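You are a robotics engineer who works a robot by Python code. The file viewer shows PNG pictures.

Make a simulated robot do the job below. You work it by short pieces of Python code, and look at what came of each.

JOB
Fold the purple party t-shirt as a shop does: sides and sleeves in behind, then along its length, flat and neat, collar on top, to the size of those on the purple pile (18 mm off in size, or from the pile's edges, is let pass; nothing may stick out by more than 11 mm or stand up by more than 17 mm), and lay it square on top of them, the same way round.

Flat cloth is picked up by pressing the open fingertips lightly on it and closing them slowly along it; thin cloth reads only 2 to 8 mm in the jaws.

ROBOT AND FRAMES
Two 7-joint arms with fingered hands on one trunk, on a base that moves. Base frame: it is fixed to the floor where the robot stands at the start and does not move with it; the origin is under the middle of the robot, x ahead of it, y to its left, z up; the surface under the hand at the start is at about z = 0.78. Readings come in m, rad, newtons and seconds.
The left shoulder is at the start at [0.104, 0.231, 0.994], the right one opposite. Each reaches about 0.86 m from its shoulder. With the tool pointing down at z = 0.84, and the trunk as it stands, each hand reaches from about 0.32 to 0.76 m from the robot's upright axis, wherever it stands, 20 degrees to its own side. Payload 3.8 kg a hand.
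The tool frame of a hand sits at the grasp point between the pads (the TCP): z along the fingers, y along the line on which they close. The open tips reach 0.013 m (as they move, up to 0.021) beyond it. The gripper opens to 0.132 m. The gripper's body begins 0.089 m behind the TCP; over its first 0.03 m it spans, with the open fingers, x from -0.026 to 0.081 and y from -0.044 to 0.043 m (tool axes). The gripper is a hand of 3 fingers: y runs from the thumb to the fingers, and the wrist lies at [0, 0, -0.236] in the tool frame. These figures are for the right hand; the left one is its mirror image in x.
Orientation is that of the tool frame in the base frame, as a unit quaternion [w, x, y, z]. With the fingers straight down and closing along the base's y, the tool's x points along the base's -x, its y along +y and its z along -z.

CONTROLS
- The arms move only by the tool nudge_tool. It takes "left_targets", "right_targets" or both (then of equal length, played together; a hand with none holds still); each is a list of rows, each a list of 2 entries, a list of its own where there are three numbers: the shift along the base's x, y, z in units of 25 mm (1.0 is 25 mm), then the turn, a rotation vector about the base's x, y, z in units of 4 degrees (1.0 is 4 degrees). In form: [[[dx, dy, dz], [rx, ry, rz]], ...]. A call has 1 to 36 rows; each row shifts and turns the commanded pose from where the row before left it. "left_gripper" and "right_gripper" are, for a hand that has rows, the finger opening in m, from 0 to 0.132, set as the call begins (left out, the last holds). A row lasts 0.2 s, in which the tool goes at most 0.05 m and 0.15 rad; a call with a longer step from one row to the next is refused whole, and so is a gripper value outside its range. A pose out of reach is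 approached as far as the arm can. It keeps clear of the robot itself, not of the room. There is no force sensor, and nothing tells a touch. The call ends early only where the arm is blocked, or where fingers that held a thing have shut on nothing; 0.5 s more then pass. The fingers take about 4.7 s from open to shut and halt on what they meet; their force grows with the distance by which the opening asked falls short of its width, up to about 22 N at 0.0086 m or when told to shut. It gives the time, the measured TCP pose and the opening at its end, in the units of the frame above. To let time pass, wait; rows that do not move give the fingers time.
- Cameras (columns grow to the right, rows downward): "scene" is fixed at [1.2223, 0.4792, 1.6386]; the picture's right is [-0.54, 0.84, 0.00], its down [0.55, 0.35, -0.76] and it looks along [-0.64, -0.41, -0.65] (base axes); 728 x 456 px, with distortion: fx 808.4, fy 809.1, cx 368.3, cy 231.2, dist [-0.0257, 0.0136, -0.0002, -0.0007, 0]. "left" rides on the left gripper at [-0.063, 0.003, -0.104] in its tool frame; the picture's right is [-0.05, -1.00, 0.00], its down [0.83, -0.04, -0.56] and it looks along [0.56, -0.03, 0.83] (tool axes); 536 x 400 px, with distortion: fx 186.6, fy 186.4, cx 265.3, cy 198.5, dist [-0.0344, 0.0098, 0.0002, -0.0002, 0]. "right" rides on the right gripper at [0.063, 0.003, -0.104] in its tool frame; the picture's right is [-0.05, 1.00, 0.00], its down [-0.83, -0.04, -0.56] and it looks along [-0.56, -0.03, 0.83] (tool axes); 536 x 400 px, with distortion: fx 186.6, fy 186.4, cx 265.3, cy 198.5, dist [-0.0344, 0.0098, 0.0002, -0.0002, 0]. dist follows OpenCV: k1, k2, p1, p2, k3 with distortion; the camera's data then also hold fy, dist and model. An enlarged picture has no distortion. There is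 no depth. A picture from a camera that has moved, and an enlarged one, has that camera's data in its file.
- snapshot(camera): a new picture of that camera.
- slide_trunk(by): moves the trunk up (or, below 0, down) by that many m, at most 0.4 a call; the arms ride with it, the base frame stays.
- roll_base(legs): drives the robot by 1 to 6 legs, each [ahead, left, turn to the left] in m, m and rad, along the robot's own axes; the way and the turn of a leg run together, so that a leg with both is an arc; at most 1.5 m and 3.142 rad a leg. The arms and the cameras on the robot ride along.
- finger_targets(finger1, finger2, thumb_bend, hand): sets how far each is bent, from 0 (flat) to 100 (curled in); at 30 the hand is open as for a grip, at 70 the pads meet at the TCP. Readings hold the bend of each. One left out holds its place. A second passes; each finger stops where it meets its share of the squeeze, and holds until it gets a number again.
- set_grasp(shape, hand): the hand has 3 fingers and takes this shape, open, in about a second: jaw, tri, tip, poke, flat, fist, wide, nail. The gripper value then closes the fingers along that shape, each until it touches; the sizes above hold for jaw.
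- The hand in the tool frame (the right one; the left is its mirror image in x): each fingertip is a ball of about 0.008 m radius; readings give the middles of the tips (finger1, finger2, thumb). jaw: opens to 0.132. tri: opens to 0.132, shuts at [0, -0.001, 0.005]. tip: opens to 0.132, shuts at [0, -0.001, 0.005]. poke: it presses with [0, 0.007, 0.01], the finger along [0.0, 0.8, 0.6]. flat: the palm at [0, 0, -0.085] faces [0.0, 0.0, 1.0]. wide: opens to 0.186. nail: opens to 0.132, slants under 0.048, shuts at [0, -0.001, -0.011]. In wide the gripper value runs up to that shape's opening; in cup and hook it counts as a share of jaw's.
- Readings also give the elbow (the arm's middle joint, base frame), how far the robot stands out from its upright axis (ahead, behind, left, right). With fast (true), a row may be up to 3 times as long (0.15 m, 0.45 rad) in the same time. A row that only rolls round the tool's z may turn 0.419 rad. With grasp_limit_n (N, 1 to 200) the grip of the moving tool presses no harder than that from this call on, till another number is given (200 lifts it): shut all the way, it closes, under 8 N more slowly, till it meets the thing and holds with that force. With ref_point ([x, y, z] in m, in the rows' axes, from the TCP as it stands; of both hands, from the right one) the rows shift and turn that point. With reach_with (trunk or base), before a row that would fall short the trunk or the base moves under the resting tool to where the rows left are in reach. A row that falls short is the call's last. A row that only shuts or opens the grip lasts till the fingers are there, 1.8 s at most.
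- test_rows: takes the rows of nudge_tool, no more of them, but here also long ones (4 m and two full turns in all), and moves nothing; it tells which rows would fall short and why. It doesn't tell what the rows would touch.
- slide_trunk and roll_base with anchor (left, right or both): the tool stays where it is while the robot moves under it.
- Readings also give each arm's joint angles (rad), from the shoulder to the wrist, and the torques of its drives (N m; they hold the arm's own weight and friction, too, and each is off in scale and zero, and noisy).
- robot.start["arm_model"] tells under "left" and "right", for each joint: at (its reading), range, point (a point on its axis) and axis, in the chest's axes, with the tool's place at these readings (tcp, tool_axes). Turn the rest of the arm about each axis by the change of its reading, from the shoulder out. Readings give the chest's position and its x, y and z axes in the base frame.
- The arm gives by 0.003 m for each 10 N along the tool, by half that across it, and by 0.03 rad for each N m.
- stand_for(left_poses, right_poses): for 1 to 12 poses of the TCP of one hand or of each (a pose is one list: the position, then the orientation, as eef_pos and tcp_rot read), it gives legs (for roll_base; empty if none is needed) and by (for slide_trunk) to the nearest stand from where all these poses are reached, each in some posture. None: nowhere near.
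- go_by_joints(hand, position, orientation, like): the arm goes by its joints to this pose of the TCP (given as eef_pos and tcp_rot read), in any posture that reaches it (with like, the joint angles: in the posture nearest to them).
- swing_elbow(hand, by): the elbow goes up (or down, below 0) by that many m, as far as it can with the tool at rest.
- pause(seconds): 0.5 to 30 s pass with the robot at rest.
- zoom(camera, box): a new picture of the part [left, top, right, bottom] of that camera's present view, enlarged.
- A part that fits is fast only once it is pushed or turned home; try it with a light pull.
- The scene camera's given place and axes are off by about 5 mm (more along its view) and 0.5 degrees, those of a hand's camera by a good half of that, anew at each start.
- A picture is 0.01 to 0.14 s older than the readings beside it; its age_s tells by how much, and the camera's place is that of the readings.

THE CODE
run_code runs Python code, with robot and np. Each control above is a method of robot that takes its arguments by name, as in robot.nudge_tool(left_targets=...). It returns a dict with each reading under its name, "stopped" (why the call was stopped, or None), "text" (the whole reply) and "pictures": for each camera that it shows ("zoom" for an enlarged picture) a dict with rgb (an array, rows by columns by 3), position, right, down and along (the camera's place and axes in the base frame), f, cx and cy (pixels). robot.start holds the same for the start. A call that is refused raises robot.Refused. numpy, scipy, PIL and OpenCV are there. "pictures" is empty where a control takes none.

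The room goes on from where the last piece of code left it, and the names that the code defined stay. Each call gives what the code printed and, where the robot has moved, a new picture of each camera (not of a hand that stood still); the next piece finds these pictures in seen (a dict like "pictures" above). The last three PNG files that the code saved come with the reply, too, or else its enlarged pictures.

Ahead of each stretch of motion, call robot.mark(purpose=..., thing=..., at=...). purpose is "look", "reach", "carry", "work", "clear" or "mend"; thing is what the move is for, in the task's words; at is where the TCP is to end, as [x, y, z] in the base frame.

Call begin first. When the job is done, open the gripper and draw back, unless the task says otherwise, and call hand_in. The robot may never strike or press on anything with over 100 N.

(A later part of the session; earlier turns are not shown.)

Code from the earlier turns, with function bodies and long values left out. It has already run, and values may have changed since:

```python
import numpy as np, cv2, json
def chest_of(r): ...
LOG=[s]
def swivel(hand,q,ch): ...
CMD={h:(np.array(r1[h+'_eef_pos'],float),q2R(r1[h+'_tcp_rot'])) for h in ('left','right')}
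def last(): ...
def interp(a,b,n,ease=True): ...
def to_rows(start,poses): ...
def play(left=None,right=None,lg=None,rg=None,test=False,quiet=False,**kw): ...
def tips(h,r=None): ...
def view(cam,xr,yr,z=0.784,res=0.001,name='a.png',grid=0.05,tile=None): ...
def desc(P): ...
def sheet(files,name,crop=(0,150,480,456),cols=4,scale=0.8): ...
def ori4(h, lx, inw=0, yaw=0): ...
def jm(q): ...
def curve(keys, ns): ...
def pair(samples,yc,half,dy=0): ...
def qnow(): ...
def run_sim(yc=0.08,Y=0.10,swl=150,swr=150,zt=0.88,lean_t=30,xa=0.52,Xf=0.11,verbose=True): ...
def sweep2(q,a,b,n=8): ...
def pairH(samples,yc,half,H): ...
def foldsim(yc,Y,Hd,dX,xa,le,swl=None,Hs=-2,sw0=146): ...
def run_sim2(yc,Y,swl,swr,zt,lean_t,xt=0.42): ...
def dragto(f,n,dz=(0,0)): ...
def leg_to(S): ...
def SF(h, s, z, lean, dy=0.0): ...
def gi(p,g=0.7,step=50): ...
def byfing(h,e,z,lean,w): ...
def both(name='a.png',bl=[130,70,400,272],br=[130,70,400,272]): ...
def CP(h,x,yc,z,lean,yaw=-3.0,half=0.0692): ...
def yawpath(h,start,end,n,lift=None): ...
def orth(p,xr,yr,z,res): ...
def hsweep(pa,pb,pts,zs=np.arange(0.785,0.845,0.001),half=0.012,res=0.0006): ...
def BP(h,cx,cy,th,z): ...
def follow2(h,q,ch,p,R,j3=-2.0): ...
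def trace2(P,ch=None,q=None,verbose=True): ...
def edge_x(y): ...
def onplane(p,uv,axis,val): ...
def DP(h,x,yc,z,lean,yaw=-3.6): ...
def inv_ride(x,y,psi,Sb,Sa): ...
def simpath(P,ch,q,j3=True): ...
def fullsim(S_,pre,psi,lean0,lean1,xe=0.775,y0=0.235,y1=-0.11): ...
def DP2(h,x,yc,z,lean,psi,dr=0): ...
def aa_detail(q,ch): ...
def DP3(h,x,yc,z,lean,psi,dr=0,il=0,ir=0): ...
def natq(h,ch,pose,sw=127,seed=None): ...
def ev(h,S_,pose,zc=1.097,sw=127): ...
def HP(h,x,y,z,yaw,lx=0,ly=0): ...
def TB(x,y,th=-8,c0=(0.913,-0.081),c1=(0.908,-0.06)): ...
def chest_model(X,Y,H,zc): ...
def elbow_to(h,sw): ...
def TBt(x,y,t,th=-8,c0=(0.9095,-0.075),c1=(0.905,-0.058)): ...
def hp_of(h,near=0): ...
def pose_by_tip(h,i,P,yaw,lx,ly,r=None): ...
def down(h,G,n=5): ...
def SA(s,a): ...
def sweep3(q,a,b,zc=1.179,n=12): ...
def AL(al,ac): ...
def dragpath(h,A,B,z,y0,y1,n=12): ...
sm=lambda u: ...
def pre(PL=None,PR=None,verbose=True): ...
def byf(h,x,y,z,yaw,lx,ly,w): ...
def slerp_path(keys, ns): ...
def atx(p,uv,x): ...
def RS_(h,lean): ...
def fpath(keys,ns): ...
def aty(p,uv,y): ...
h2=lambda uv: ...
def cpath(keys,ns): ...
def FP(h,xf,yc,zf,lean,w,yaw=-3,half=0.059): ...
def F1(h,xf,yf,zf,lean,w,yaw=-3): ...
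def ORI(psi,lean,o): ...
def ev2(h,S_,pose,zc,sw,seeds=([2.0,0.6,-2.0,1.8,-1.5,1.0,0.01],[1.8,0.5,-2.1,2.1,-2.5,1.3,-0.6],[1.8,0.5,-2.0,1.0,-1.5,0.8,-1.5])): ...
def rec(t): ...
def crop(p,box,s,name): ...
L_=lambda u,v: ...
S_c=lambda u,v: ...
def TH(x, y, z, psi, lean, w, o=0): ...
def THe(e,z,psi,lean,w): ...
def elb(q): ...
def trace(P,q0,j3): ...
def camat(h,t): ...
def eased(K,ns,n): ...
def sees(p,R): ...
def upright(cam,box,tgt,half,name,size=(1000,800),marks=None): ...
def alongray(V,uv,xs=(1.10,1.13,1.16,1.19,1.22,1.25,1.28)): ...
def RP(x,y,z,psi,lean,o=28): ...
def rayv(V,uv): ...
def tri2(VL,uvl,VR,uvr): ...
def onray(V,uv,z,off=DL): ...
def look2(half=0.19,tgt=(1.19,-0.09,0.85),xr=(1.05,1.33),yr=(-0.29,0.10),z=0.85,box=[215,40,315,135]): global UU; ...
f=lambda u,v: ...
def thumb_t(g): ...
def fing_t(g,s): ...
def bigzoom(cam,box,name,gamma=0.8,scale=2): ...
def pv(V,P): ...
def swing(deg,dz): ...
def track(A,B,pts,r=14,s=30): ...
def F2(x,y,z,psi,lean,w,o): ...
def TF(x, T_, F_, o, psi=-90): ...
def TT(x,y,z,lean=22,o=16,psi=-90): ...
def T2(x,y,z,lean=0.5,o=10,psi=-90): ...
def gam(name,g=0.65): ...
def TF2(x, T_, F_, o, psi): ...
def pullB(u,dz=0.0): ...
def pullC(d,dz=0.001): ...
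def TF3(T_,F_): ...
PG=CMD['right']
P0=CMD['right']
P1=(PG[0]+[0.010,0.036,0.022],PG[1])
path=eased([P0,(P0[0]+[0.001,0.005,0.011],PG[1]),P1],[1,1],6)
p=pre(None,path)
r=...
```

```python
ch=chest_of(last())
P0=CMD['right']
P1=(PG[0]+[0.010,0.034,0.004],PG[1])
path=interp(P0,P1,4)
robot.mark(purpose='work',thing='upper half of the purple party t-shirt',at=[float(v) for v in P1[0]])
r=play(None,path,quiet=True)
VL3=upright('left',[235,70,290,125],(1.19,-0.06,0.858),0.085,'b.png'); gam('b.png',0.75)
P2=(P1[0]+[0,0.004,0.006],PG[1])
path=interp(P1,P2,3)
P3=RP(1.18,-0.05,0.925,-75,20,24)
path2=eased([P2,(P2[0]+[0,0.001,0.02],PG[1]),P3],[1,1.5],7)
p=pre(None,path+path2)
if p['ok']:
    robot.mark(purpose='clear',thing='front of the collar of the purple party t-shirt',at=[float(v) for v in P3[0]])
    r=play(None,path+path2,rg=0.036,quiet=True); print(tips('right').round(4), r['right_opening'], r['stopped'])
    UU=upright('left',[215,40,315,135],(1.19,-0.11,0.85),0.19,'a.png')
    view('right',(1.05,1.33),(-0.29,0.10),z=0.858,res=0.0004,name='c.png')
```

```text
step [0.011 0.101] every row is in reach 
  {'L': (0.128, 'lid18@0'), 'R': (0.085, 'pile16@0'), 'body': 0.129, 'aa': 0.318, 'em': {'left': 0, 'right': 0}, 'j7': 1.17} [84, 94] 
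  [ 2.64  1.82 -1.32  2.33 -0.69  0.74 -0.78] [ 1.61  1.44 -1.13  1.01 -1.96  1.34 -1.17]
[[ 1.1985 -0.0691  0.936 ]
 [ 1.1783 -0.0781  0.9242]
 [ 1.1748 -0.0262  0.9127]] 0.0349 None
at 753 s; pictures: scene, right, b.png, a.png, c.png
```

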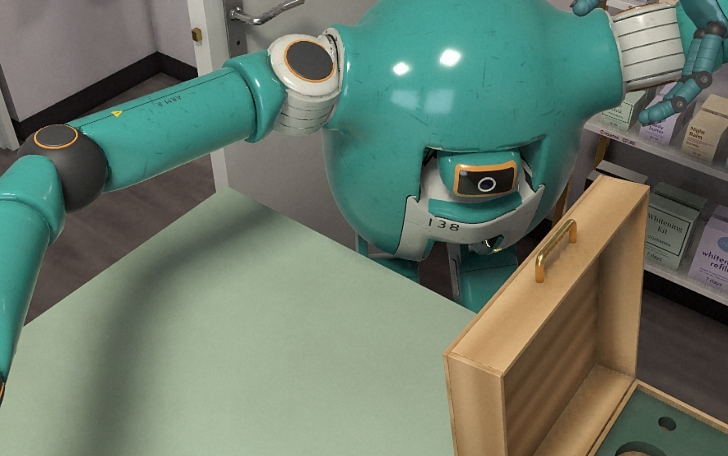

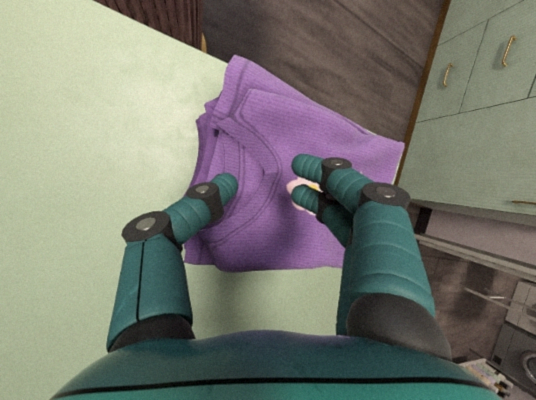

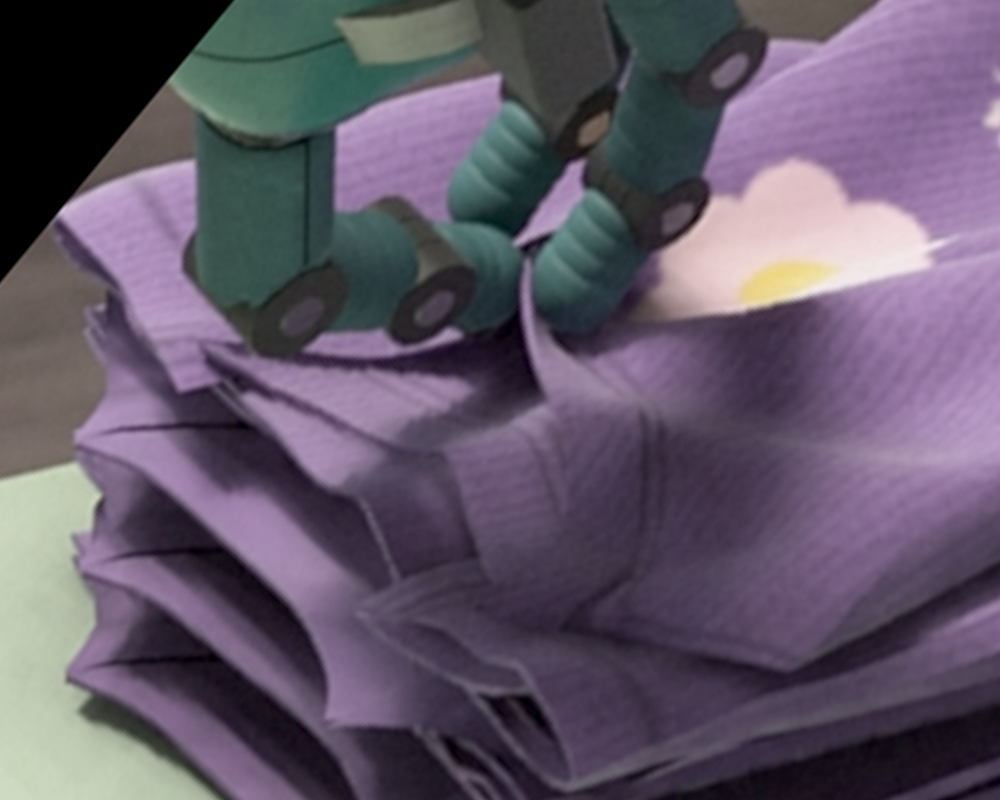

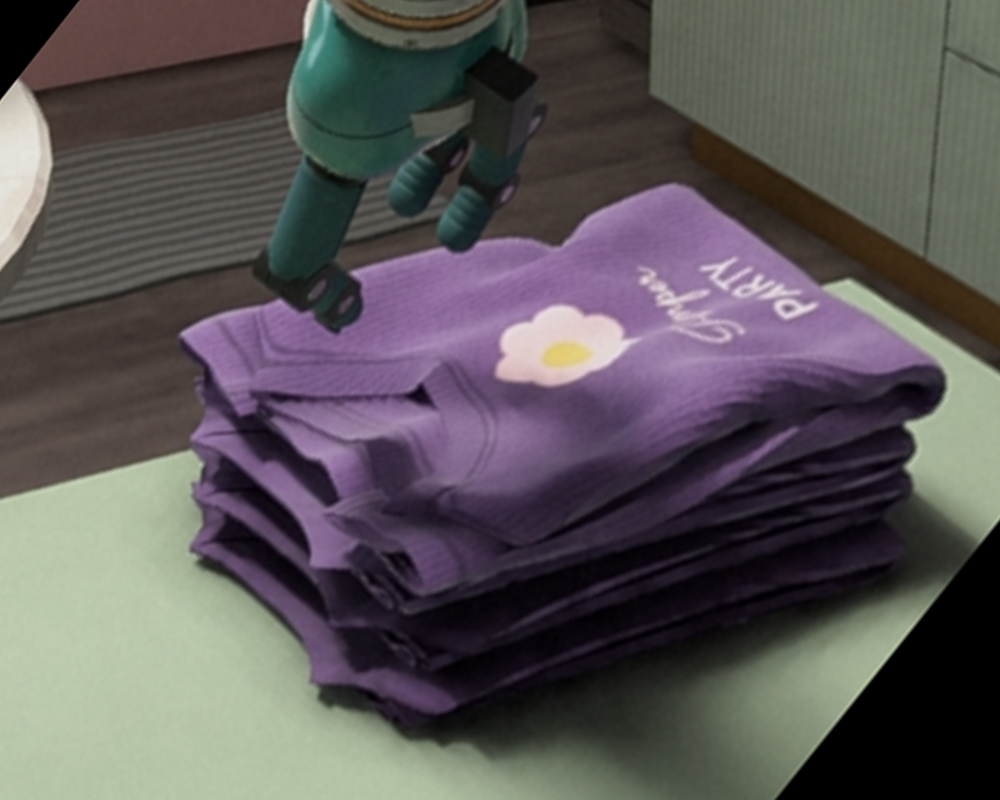

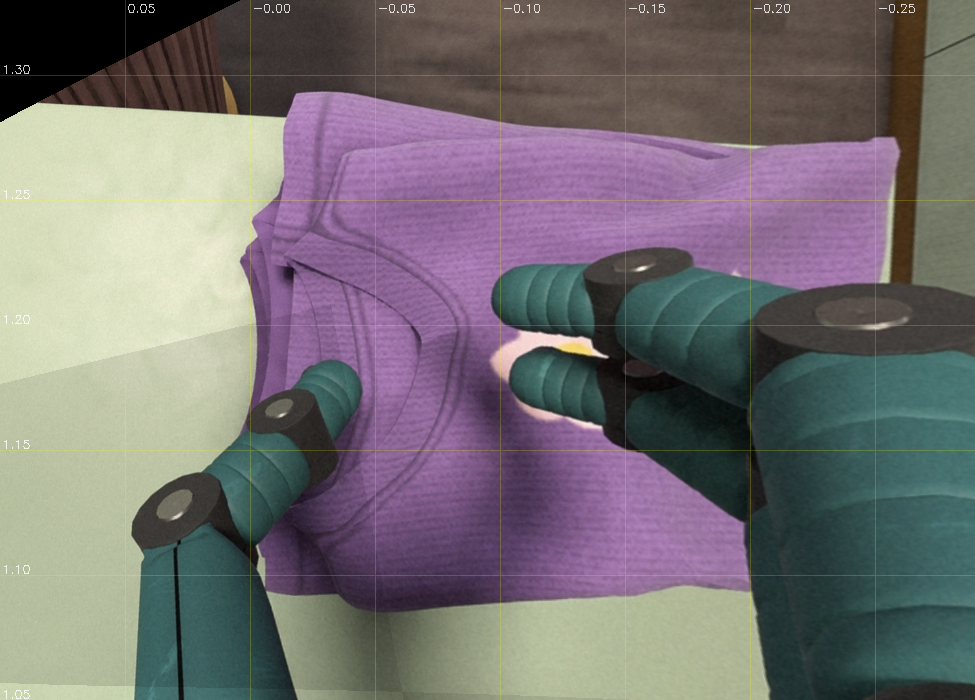

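```python
VL=upright('left',[235,70,290,125],(1.19,-0.06,0.858),0.085,'a.png'); gam('a.png',0.75)
VN=upright('left',[225,75,295,140],(1.11,-0.06,0.858),0.085,'c.png'); gam('c.png',0.65)
VR=bigzoom('right',[160,45,320,285],'b.png',gamma=0.8,scale=2)
print(VR['rgb'].shape)
```

```text
(792, 1072, 3)
at 753 s; pictures: a.png, c.png, b.png
```

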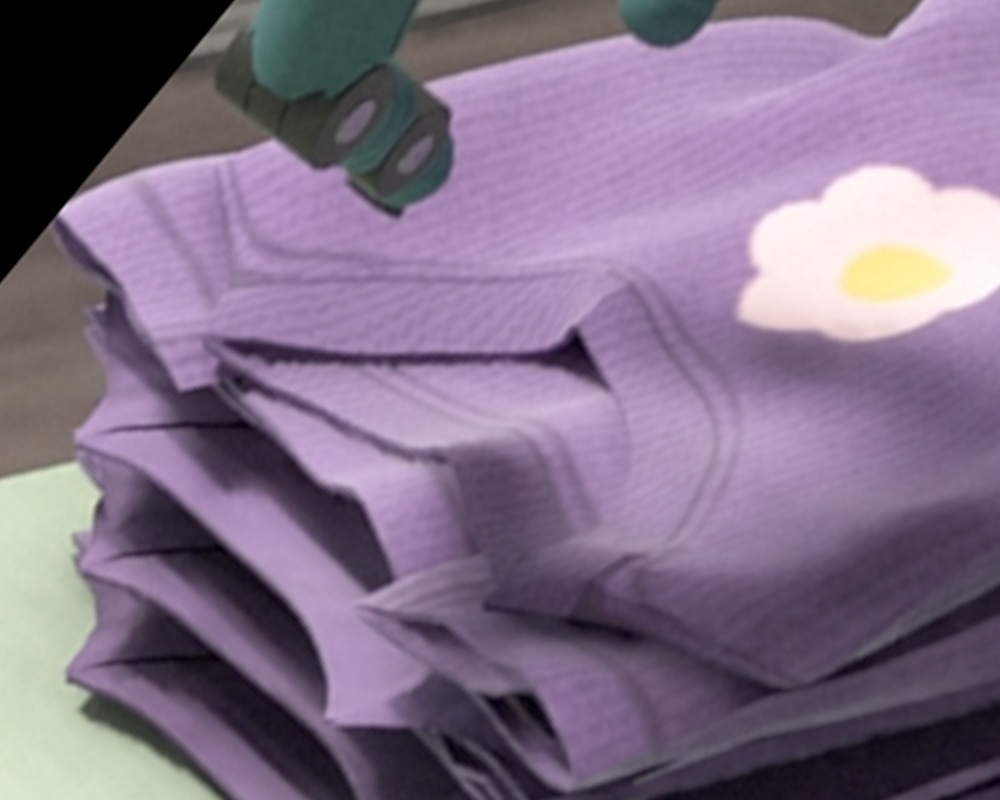

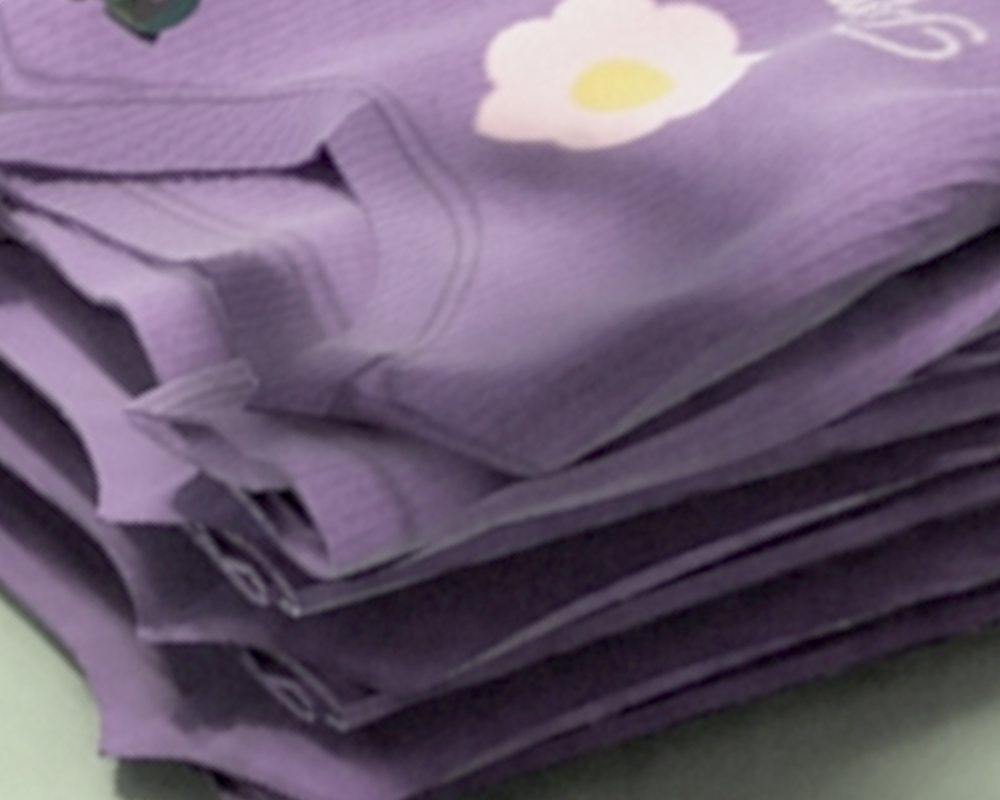

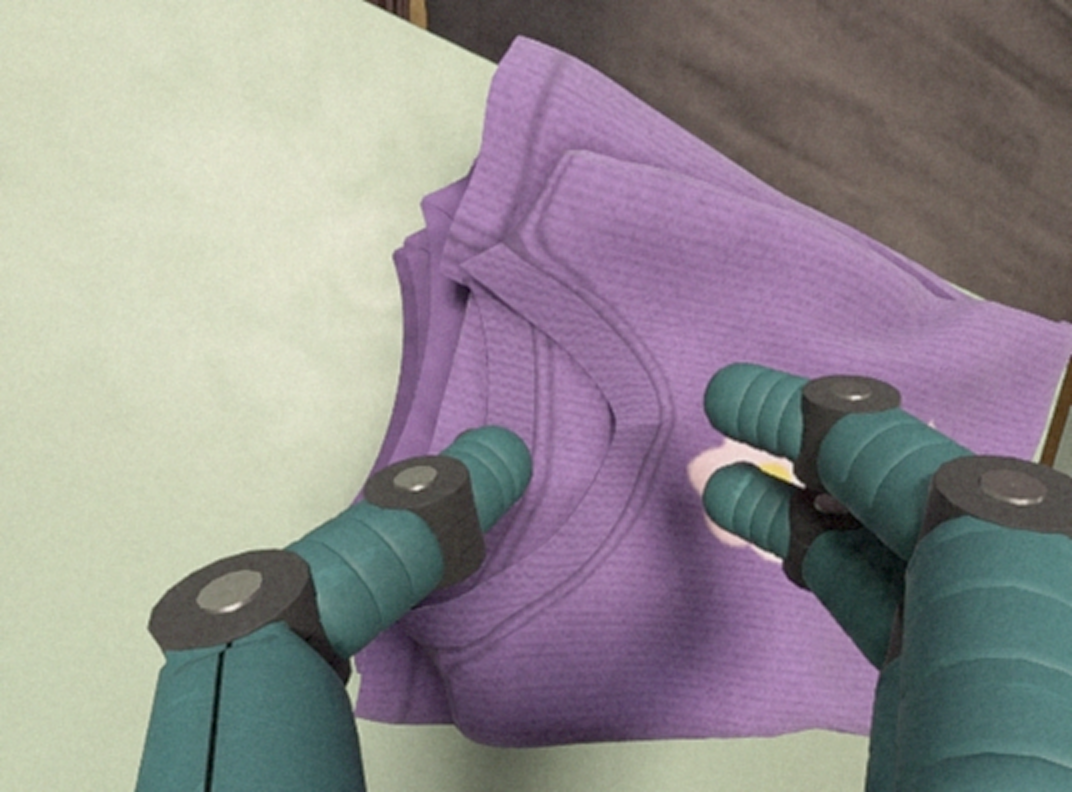

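```python
for n,a,b in [('far tip',(205,338),(456,263)),('far band base',(232,288),(507,240)),('far shoulder',(218,160),(572,151)),('crest edge',(577,328),(614,423)),('far hem corner',(58,213),(519,37)),('flap inner',(180,388),(446,277)),('near shoulder',(790,685),(462,730)),('near band base',(578,612),(437,652)),('near hem corner',(570,785),(358,720))]:
    print(n,tri2(VL,a,VR,b))
# band edge: intersect right-image points with the left-image edge curve
edgeL=np.array([(205,338),(250,343),(300,349),(350,353),(400,354),(450,354),(500,353),(550,347),(577,328)],float)
eL=np.c_[np.interp(np.linspace(205,577,150),edgeL[:,0],edgeL[:,1]),np.linspace(205,577,150)][:,::-1]
for b in [(480,284),(510,305),(540,328),(575,358),(600,388)]:
    res=[(tri2(VL,a,VR,b)[1],tuple(tri2(VL,a,VR,b)[0])) for a in eL]; print(b,min(res))
ch=chest_of(last())
for psi in (-20,-35,-50):
  for lean in (25,40):
    for o in (10,20,30):
      P=TH(1.214,-0.028,0.860,psi,lean,0.02,o)
      path=interp(CMD['right'],P,10)
      q,i=simpath({'right':path},ch,qnow(),False)
      print(psi,lean,o,i['R'],i['em']['right'],round(swivel('right',q['right'],ch)),q['right'].round(2), robot.test_rows(right_targets=to_rows(CMD['right'],path))['text'][:22])
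print(robot.start['arm_model']['right'])
```

```text
far tip (array([ 1.229, -0.011,  0.859]), 0.0015)
far band base (array([ 1.239, -0.023,  0.861]), 0.0023)
far shoulder (array([ 1.263, -0.034,  0.873]), 0.0029)
crest edge (array([ 1.195, -0.065,  0.862]), 0.0012)
far hem corner (array([ 1.298, -0.017,  0.851]), 0.0019)
flap inner (array([ 1.228, -0.007,  0.85 ]), 0.0036)
near shoulder (array([ 1.089, -0.038,  0.854]), 0.0001)
near band base (array([ 1.118, -0.022,  0.859]), 0.0044)
near hem corner (array([ 1.09 , -0.003,  0.847]), 0.0042)
(480, 284) (0.0, (np.float64(1.225), np.float64(-0.02), np.float64(0.857)))
(510, 305) (0.0, (np.float64(1.222), np.float64(-0.029), np.float64(0.855)))
(540, 328) (0.0, (np.float64(1.218), np.float64(-0.04), np.float64(0.853)))
(575, 358) (0.0001, (np.float64(1.212), np.float64(-0.052), np.float64(0.852)))
(600, 388) (0.0001, (np.float64(1.205), np.float64(-0.062), np.float64(0.854)))
-20 25 10 (0.086, 'pile16@9') 0 89 [ 1.62  1.19 -1.08  0.39 -1.71  1.1  -2.51] every row is in reach

-20 25 20 (0.082, 'pile16@9') 0 92 [ 1.47  1.34 -1.01  0.62 -1.54  0.98 -2.53] every row is in reach

-20 25 30 (0.075, 'pile16@9') 0 94 [ 1.34  1.4  -0.92  0.68 -1.31  0.86 -2.68] every row is in reach

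-20 40 10 (0.075, 'pile16@9') 0 102 [ 1.5   1.43 -1.21  1.   -2.    0.92 -1.96] every row is in reach

-20 40 20 (0.072, 'pile16@9') 0 105 [ 1.39  1.52 -1.17  1.08 -1.87  0.7  -2.04] every row is in reach

-20 40 30 (0.066, 'pile16@9') 0 109 [ 1.29  1.58 -1.14  1.09 -1.62  0.48 -2.25] every row is in reach

-35 25 10 (0.086, 'pile16@9') 0 89 [ 1.69  1.09 -1.13  0.24 -1.83  1.14 -2.27] every row is in reach

-35 25 20 (0.082, 'pile16@9') 0 95 [ 1.5   1.35 -1.08  0.73 -1.72  1.   -2.09] every row is in reach

-35 25 30 (0.075, 'pile16@9') 0 100 [ 1.35  1.47 -1.04  0.9  -1.58  0.79 -2.11] every row is in reach

-35 40 10 (0.075, 'pile16@9') 0 101 [ 1.57  1.32 -1.25  0.89 -2.11  1.09 -1.73] every row is in reach

-35 40 20 (0.072, 'pile16@9') 0 104 [ 1.47  1.46 -1.22  1.08 -2.09  0.9  -1.67] every row is in reach

-35 40 30 (0.066, 'pile16@9') 0 108 [ 1.37  1.55 -1.2   1.18 -2.07  0.66 -1.63] every row is in reach

-50 25 10 (0.085, 'pile16@9') 0.0154 92 [ 1.7   1.1  -1.19  0.33 -1.91  1.24 -1.91] right hand would fall 
-50 25 20 (0.082, 'pile16@9') 0 95 [ 1.55  1.31 -1.13  0.72 -1.87  1.08 -1.75] every row is in reach

-50 25 30 (0.075, 'pile16@9') 0 101 [ 1.42  1.46 -1.11  0.98 -1.85  0.87 -1.63] every row is in reach

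-50 40 10 (0.075, 'pile16@9') 0 99 [ 1.65  1.16 -1.28  0.63 -2.15  1.22 -1.6 ] every row is in reach

-50 40 20 (0.072, 'pile16@9') 0 102 [ 1.55  1.35 -1.25  0.97 -2.18  1.09 -1.44] every row is in reach

-50 40 30 (0.066, 'pile16@9') 0 105 [ 1.45  1.47 -1.23  1.16 -2.24  0.91 -1.32] every row is in reach

{'at': [2.91697, -0.12741, 1.80484, 1.32104, 1.11736, 2.00818, 0.89675], 'range': [[-1.15192, 2.96706], [-0.40143, 2.56563], [-2.56563, 2.56563], [0.03491, 2.51327], [-2.86234, 2.86234], [-2.00713, 2.00713], [-3.00197, 3.00197]], 'point': [[0.02, -0.1739, 0.0], [0.0245, -0.231, 0.0385], [0.0441, -0.1673, 0.1086], [0.0992, -0.0408, 0.2896], [0.1366, -0.0698, 0.3774], [0.2087, -0.1829, 0.529], [0.2394, -0.1829, 0.4833]], 'axis': [[0.0, -0.9553, 0.2955], [0.9749, -0.0658, -0.2127], [0.2026, 0.6582, 0.7251], [0.9269, 0.11, -0.3589], [0.3562, -0.559, 0.7488], [0.5123, 0.787, 0.3438], [0.557, 0.0003, -0.8305]], 'slides': [False, False, False, False, False, False, False], 'tcp': [0.3404, -0.1828, 0.3327], 'tool_axes': [[-0.8305, -0.0091, -0.557], [-0.0077, 1.0, -0.0049], [0.557, 0.0003, -0.8305]]}
at 753 s; pictures: scene
```

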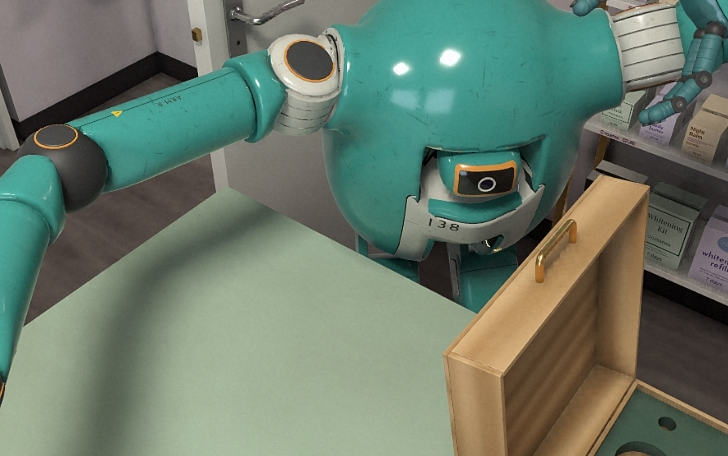

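```python
ch=chest_of(last())
PS,LN,O=-32,19,17
g=0.036
S0=TH(1.203,-0.025,0.878,PS,LN,g,O); S1=TH(1.206,-0.027,0.8595,PS,LN,g,O)
path=eased([CMD['right'],S0,S1],[7,3],12)
p=pre(None,path)
print([ (S1[0]+S1[1].apply(v)).round(3) for v in (thumb_t(g),fing_t(g,1),fing_t(g,-1))])
if p['ok']:
    robot.mark(purpose='reach',thing='far collar tip of the purple party t-shirt',at=[float(v) for v in S1[0]])
    r=play(None,path,quiet=True); print(tips('right').round(4), r['right_opening'])
    VL2=upright('left',[235,70,290,125],(1.22,-0.04,0.858),0.07,'a.png'); gam('a.png',0.75)
    VR2=bigzoom('right',[190,110,340,260],'b.png',gamma=0.8,scale=2)
```

```text
step [0.01  0.133] every row is in reach 
  {'L': (0.128, 'lid18@0'), 'R': (0.088, 'pile16@11'), 'body': 0.129, 'aa': 0.318, 'em': {'left': 0, 'right': 0.0006}, 'j7': 2.49} [84, 87] 
  [ 2.64  1.82 -1.32  2.33 -0.69  0.74 -0.78] [ 1.66  1.15 -1.06  0.22 -1.62  1.12 -2.47]
[array([ 1.206, -0.027,  0.859]), array([ 1.254, -0.043,  0.879]), array([ 1.244, -0.064,  0.873])]
[[ 1.2537 -0.0417  0.8802]
 [ 1.2432 -0.0625  0.871 ]
 [ 1.2059 -0.0263  0.8594]] 0.0349
at 756 s; pictures: scene, right, a.png, b.png
```

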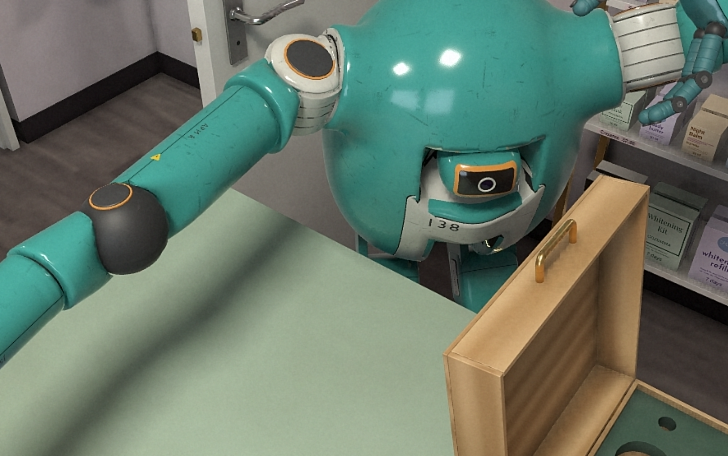

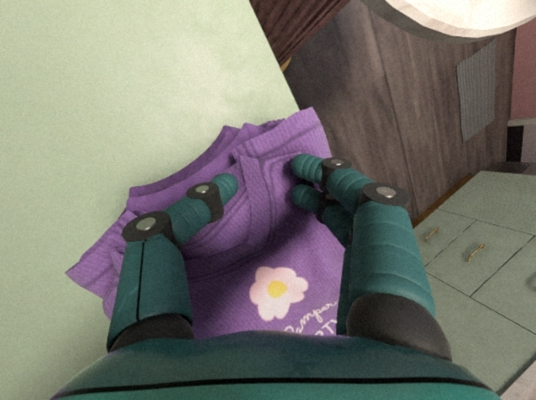

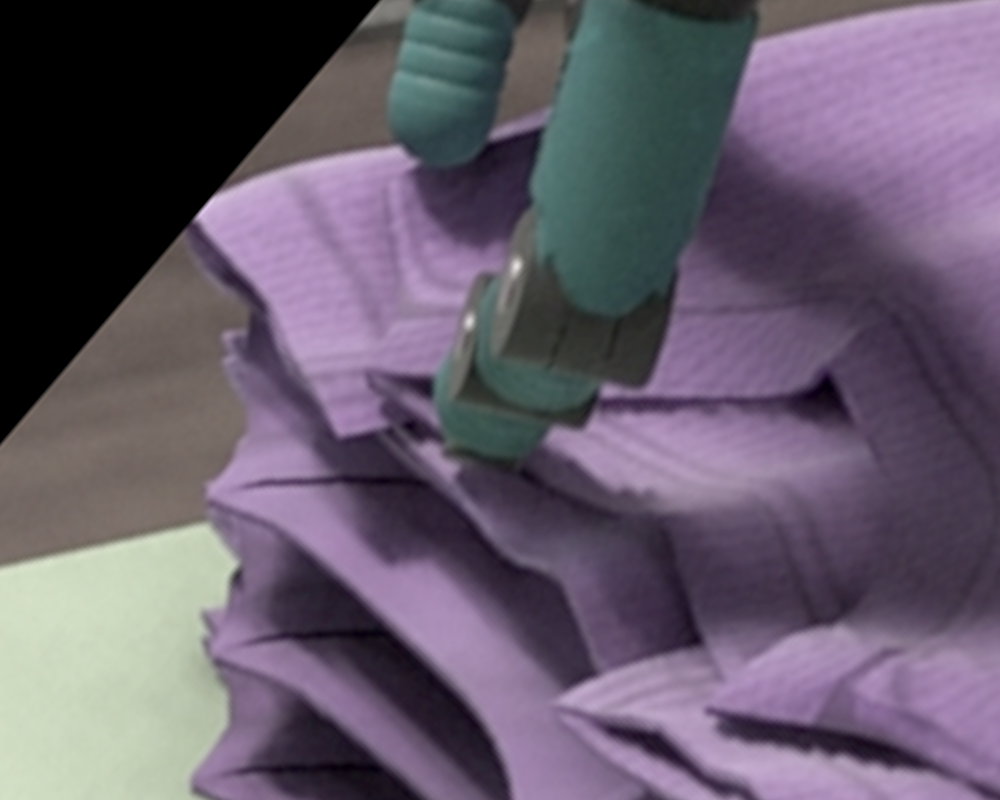

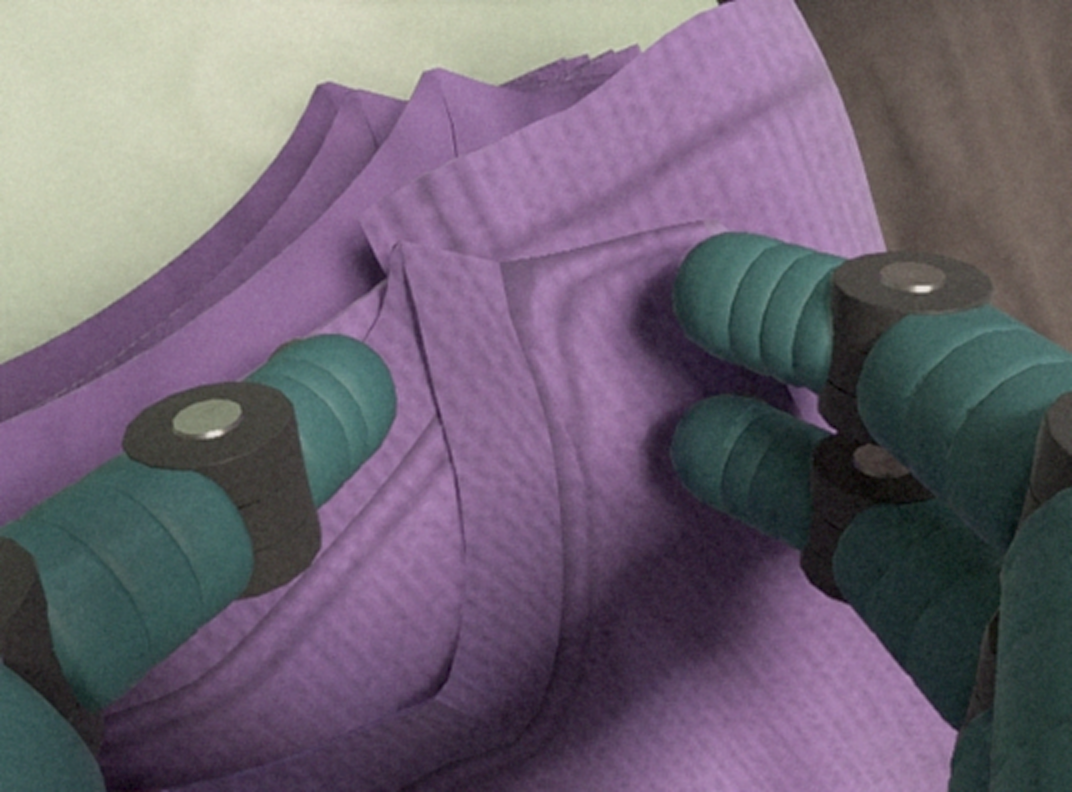

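```python
for r in LOG[-9:]:
    print(round(r['right_opening'],4),np.round(r['right_fingertips'],4).tolist(),r['right_bend'])
```

```text
0.11 [[0.0117, 0.0625, 0.0056], [-0.012, 0.0636, 0.0058], [0.0, -0.0638, 0.0037]] [37.0, 37.0, 37.0]
0.0409 [[0.0119, 0.028, 0.0049], [-0.0124, 0.0275, 0.005], [-0.0001, -0.0284, 0.0039]] [58.0, 58.0, 57.0]
0.0166 [[0.0124, 0.0156, 0.0035], [-0.0118, 0.0136, 0.0034], [-0.0008, -0.0134, 0.0019]] [66.0, 67.0, 66.0]
0.0069 [[0.0119, 0.0091, 0.0027], [-0.012, 0.007, 0.0032], [0.0003, -0.0059, 0.0006]] [70.0, 71.0, 72.0]
0.0059 [[0.0119, 0.0073, 0.0027], [-0.012, 0.007, 0.0032], [0.0003, -0.0059, 0.0006]] [71.0, 71.0, 71.0]
0.0059 [[0.0119, 0.0073, 0.0027], [-0.012, 0.007, 0.0032], [0.0003, -0.0059, 0.0006]] [71.0, 71.0, 71.0]
0.0059 [[0.0119, 0.0073, 0.0027], [-0.012, 0.007, 0.0032], [0.0003, -0.0059, 0.0006]] [71.0, 71.0, 71.0]
0.0349 [[0.0126, 0.0262, 0.0044], [-0.0124, 0.0254, 0.0066], [-0.0006, -0.0265, 0.0045]] [59.0, 59.0, 59.0]
0.0349 [[0.0126, 0.0262, 0.0044], [-0.0124, 0.0254, 0.0066], [-0.0006, -0.0265, 0.0045]] [59.0, 59.0, 59.0]
at 756 s; pictures: none, as the robot has not moved
```

```python
def THa(x,y,z,psi,lean,o,t):
    R=ORI(psi,lean,o); return (np.array([x,y,z])-R.apply(t),R)
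ch=chest_of(last())
Sa=THa(1.2105,-0.030,0.8580,PS,16,O+1,(0,-0.021,0.0035))
Sb=THa(1.2175,-0.0335,0.8582,PS,19,O+1,(0,-0.0137,0.002))
path=[Sa]+interp(Sa,Sb,3,False)
p=pre(None,path)
if p['ok']:
    robot.mark(purpose='reach',thing='far collar tip of the purple party t-shirt',at=[float(v) for v in Sb[0]])
    r=play(None,path,rg=0.021,quiet=True); print(tips('right').round(4), r['right_opening'])
    VL2=upright('left',[235,70,290,125],(1.22,-0.04,0.858),0.07,'a.png'); gam('a.png',0.75)
    VR2=bigzoom('right',[190,110,340,260],'b.png',gamma=0.8,scale=2)
```

```text
step [0.005 0.055] right hand would fall short: row 1 (row 1: the arm is stretched; short by 0.005 m and 0.052 rad; another posture of the arm reaches the last pose; with reach_with the robot looks for a place from which the rows are in reach) 
  {'L': (0.128, 'lid18@0'), 'R': (0.079, 'pile16@2'), 'body': 0.129, 'aa': 0.318, 'em': {'left': 0, 'right': 0.0123}, 'j7': 2.51} [84, -86] 
  [ 2.64  1.82 -1.32  2.33 -0.69  0.74 -0.78] [ 1.66  1.14 -1.21  0.19 -1.45  1.08 -2.5 ]
at 760 s; pictures: scene
```

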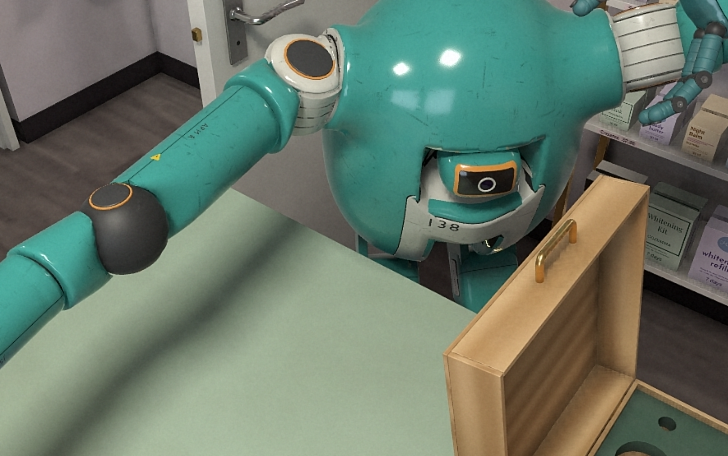

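```python
ch=chest_of(last())
Sa=THa(1.2105,-0.030,0.8580,PS,17.5,20,(0,-0.021,0.0035))
Sb=THa(1.2175,-0.0335,0.8582,PS,19.5,20,(0,-0.0137,0.002))
path=[Sa]+interp(Sa,Sb,3,False)
p=pre(None,path)
if p['ok']:
    robot.mark(purpose='reach',thing='far collar tip of the purple party t-shirt',at=[float(v) for v in Sb[0]])
    r=play(None,path,rg=0.021,quiet=True); print(tips('right').round(4), r['right_opening'])
    VL2=upright('left',[235,70,290,125],(1.22,-0.04,0.858),0.07,'a.png'); gam('a.png',0.75)
    VR2=bigzoom('right',[190,110,340,260],'b.png',gamma=0.8,scale=2)
```

```text
step [0.004 0.059] every row is in reach 
  {'L': (0.128, 'lid18@0'), 'R': (0.078, 'pile16@3'), 'body': 0.129, 'aa': 0.318, 'em': {'left': 0, 'right': 0.0031}, 'j7': 2.62} [84, -100] 
  [ 2.64  1.82 -1.32  2.33 -0.69  0.74 -0.78] [ 1.68  1.08 -0.97  0.03 -1.63  1.07 -2.62]
[[ 1.2464 -0.0362  0.8701]
 [ 1.235  -0.0561  0.862 ]
 [ 1.2175 -0.033   0.8583]] 0.0181
at 762 s; pictures: scene, right, a.png, b.png
```

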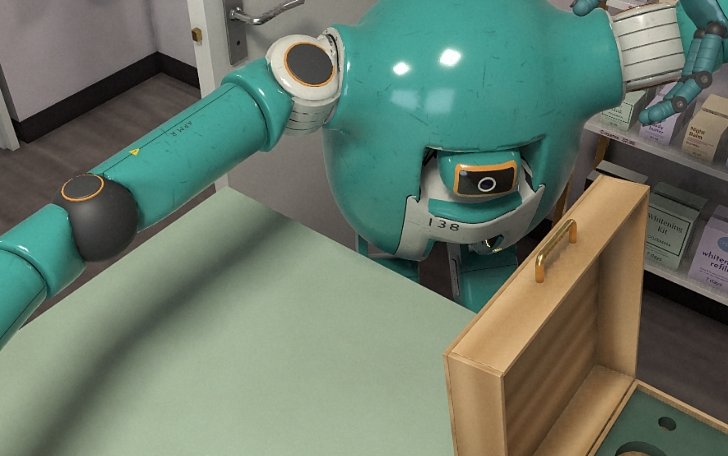

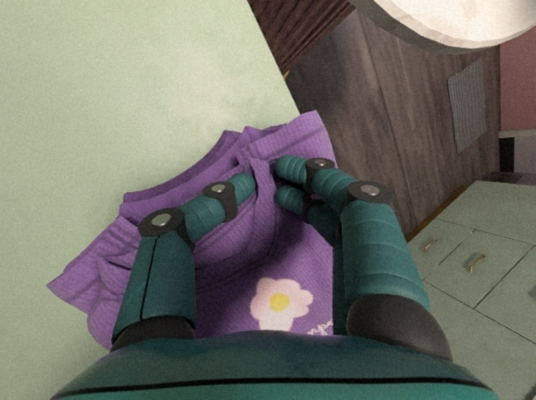

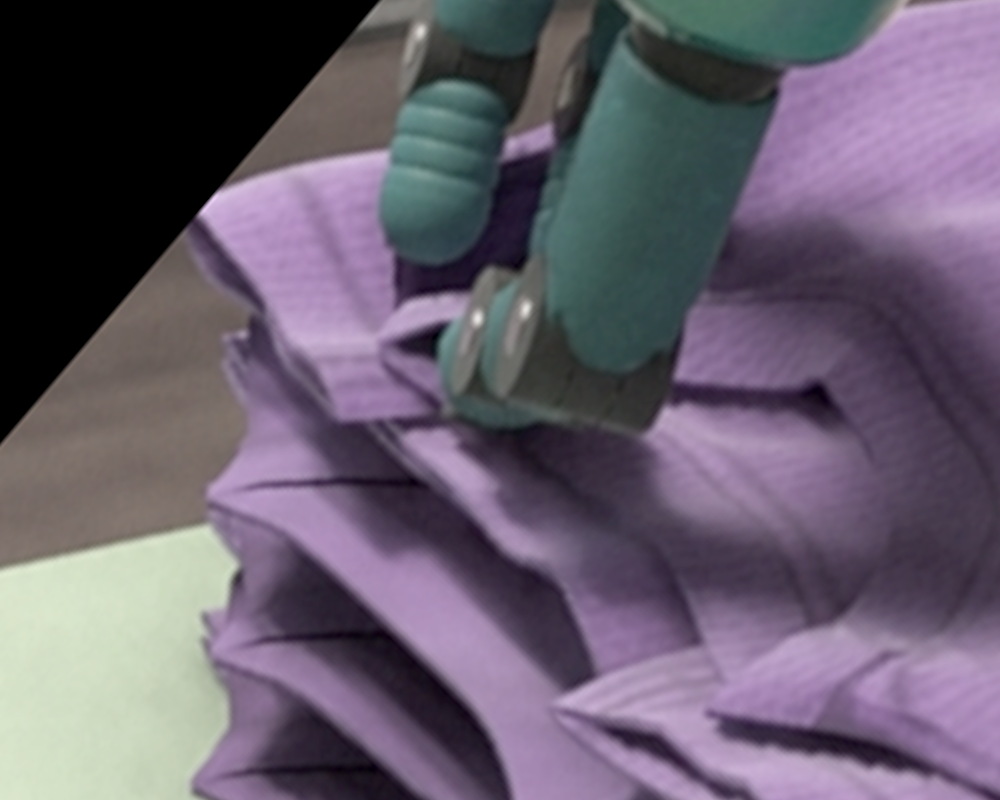

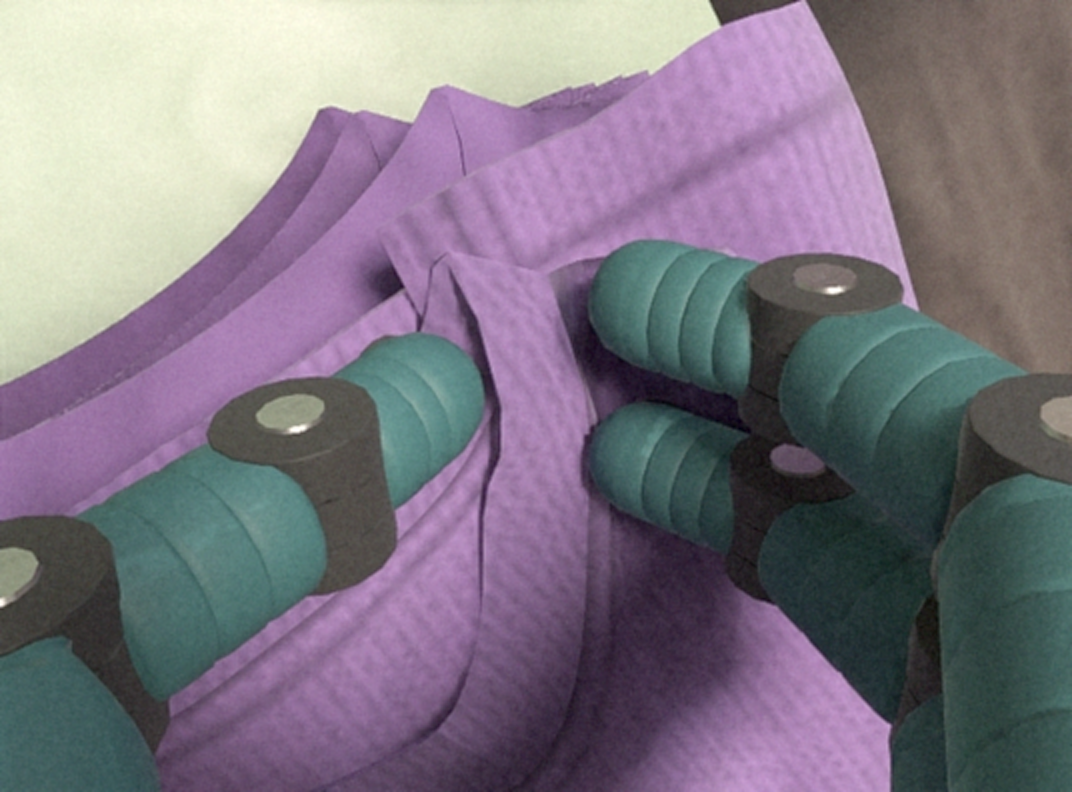

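```python
ch=chest_of(last())
Sc=THa(1.2225,-0.036,0.8628,PS,22,20,(0,-0.006,0.0006))
print(Sc[0]-CMD['right'][0],[(Sc[0]+Sc[1].apply(v)).round(4) for v in ((0.012,0.0073,0.0027),(-0.012,0.007,0.003))])
path=interp(CMD['right'],Sc,4)+[Sc]*2
p=pre(None,path)
if p['ok']:
    robot.mark(purpose='reach',thing='far collar tip of the purple party t-shirt',at=[float(v) for v in Sc[0]])
    r=play(None,path,rg=0.0,quiet=True); print(tips('right').round(4), r['right_opening'])
    VL2=upright('left',[235,70,290,125],(1.22,-0.04,0.858),0.07,'a.png'); gam('a.png',0.75)
    VR2=bigzoom('right',[190,110,340,260],'b.png',gamma=0.8,scale=2)
```

```text
[-0.00062742  0.00158103  0.00102566] [array([ 1.2386, -0.0319,  0.8698]), array([ 1.2292, -0.0525,  0.8618])]
step [0.001 0.013] every row is in reach 
  {'L': (0.128, 'lid18@0'), 'R': (0.078, 'pile16@0'), 'body': 0.13, 'aa': 0.319, 'em': {'left': 0, 'right': 0}, 'j7': 2.35} [84, 90] 
  [ 2.64  1.82 -1.32  2.33 -0.69  0.74 -0.78] [ 1.49  1.3  -1.    0.59 -1.66  1.03 -2.27]
[[ 1.2381 -0.0305  0.869 ]
 [ 1.2306 -0.0519  0.8609]
 [ 1.2226 -0.035   0.8624]] 0.0059
at 765 s; pictures: scene, right, a.png, b.png
```

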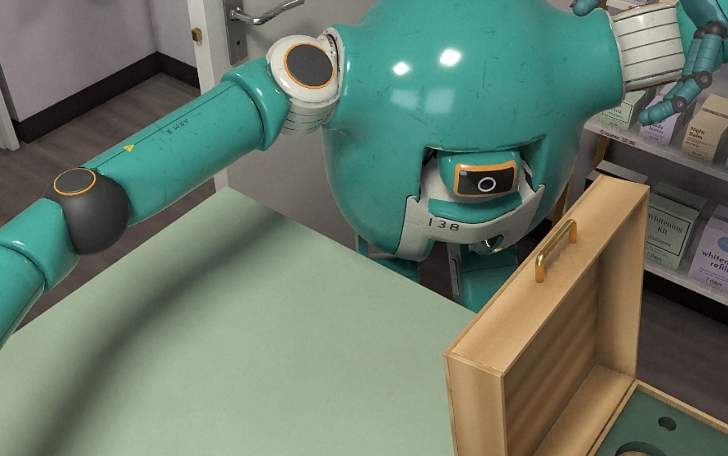

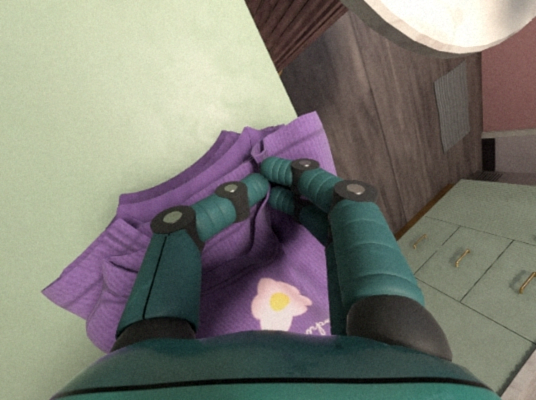

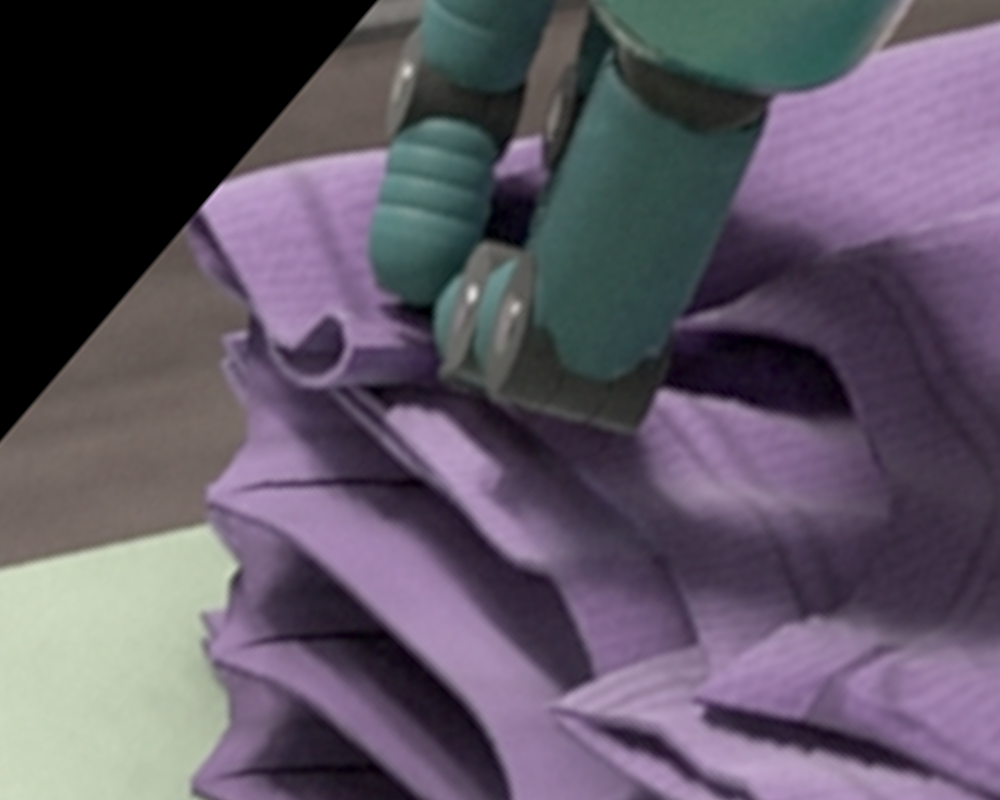

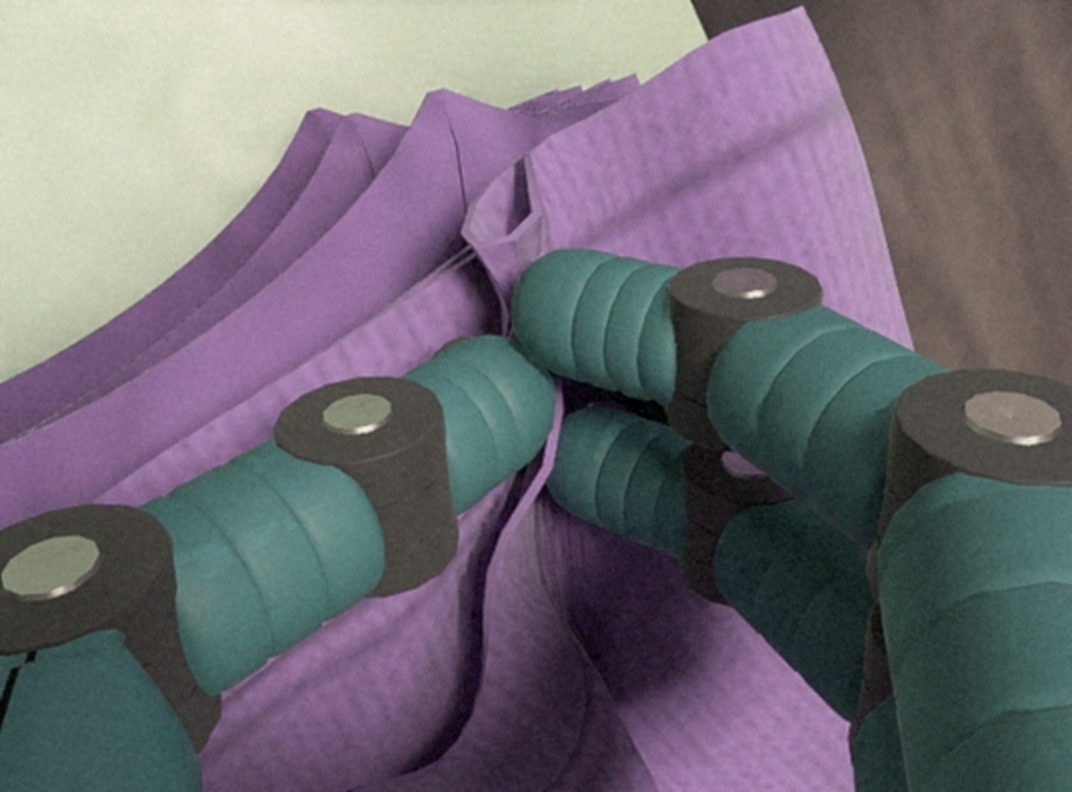

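```python
ch=chest_of(last())
PG=CMD['right']
Sd=THa(1.2245,-0.032,0.8725,PS,24,20,(0,-0.006,0.0006))
path=interp(PG,Sd,4)
p=pre(None,path)
if p['ok']:
    robot.mark(purpose='work',thing='upper half of the purple party t-shirt',at=[float(v) for v in Sd[0]])
    r=play(None,path,quiet=True); print(tips('right').round(4), r['right_opening'])
    VL2=upright('left',[235,70,290,125],(1.22,-0.04,0.858),0.07,'a.png'); gam('a.png',0.75)
    VR2=bigzoom('right',[190,110,340,260],'b.png',gamma=0.8,scale=2)
```

```text
step [0.003 0.01 ] every row is in reach 
  {'L': (0.128, 'lid18@0'), 'R': (0.08, 'pile16@0'), 'body': 0.13, 'aa': 0.319, 'em': {'left': 0, 'right': 0}, 'j7': 2.26} [84, 91] 
  [ 2.64  1.82 -1.32  2.33 -0.69  0.74 -0.78] [ 1.5   1.32 -1.01  0.65 -1.7   1.02 -2.22]
[[ 1.2378 -0.0264  0.8788]
 [ 1.2311 -0.0469  0.8707]
 [ 1.2248 -0.031   0.8706]] 0.0017
at 766 s; pictures: scene, right, a.png, b.png
```

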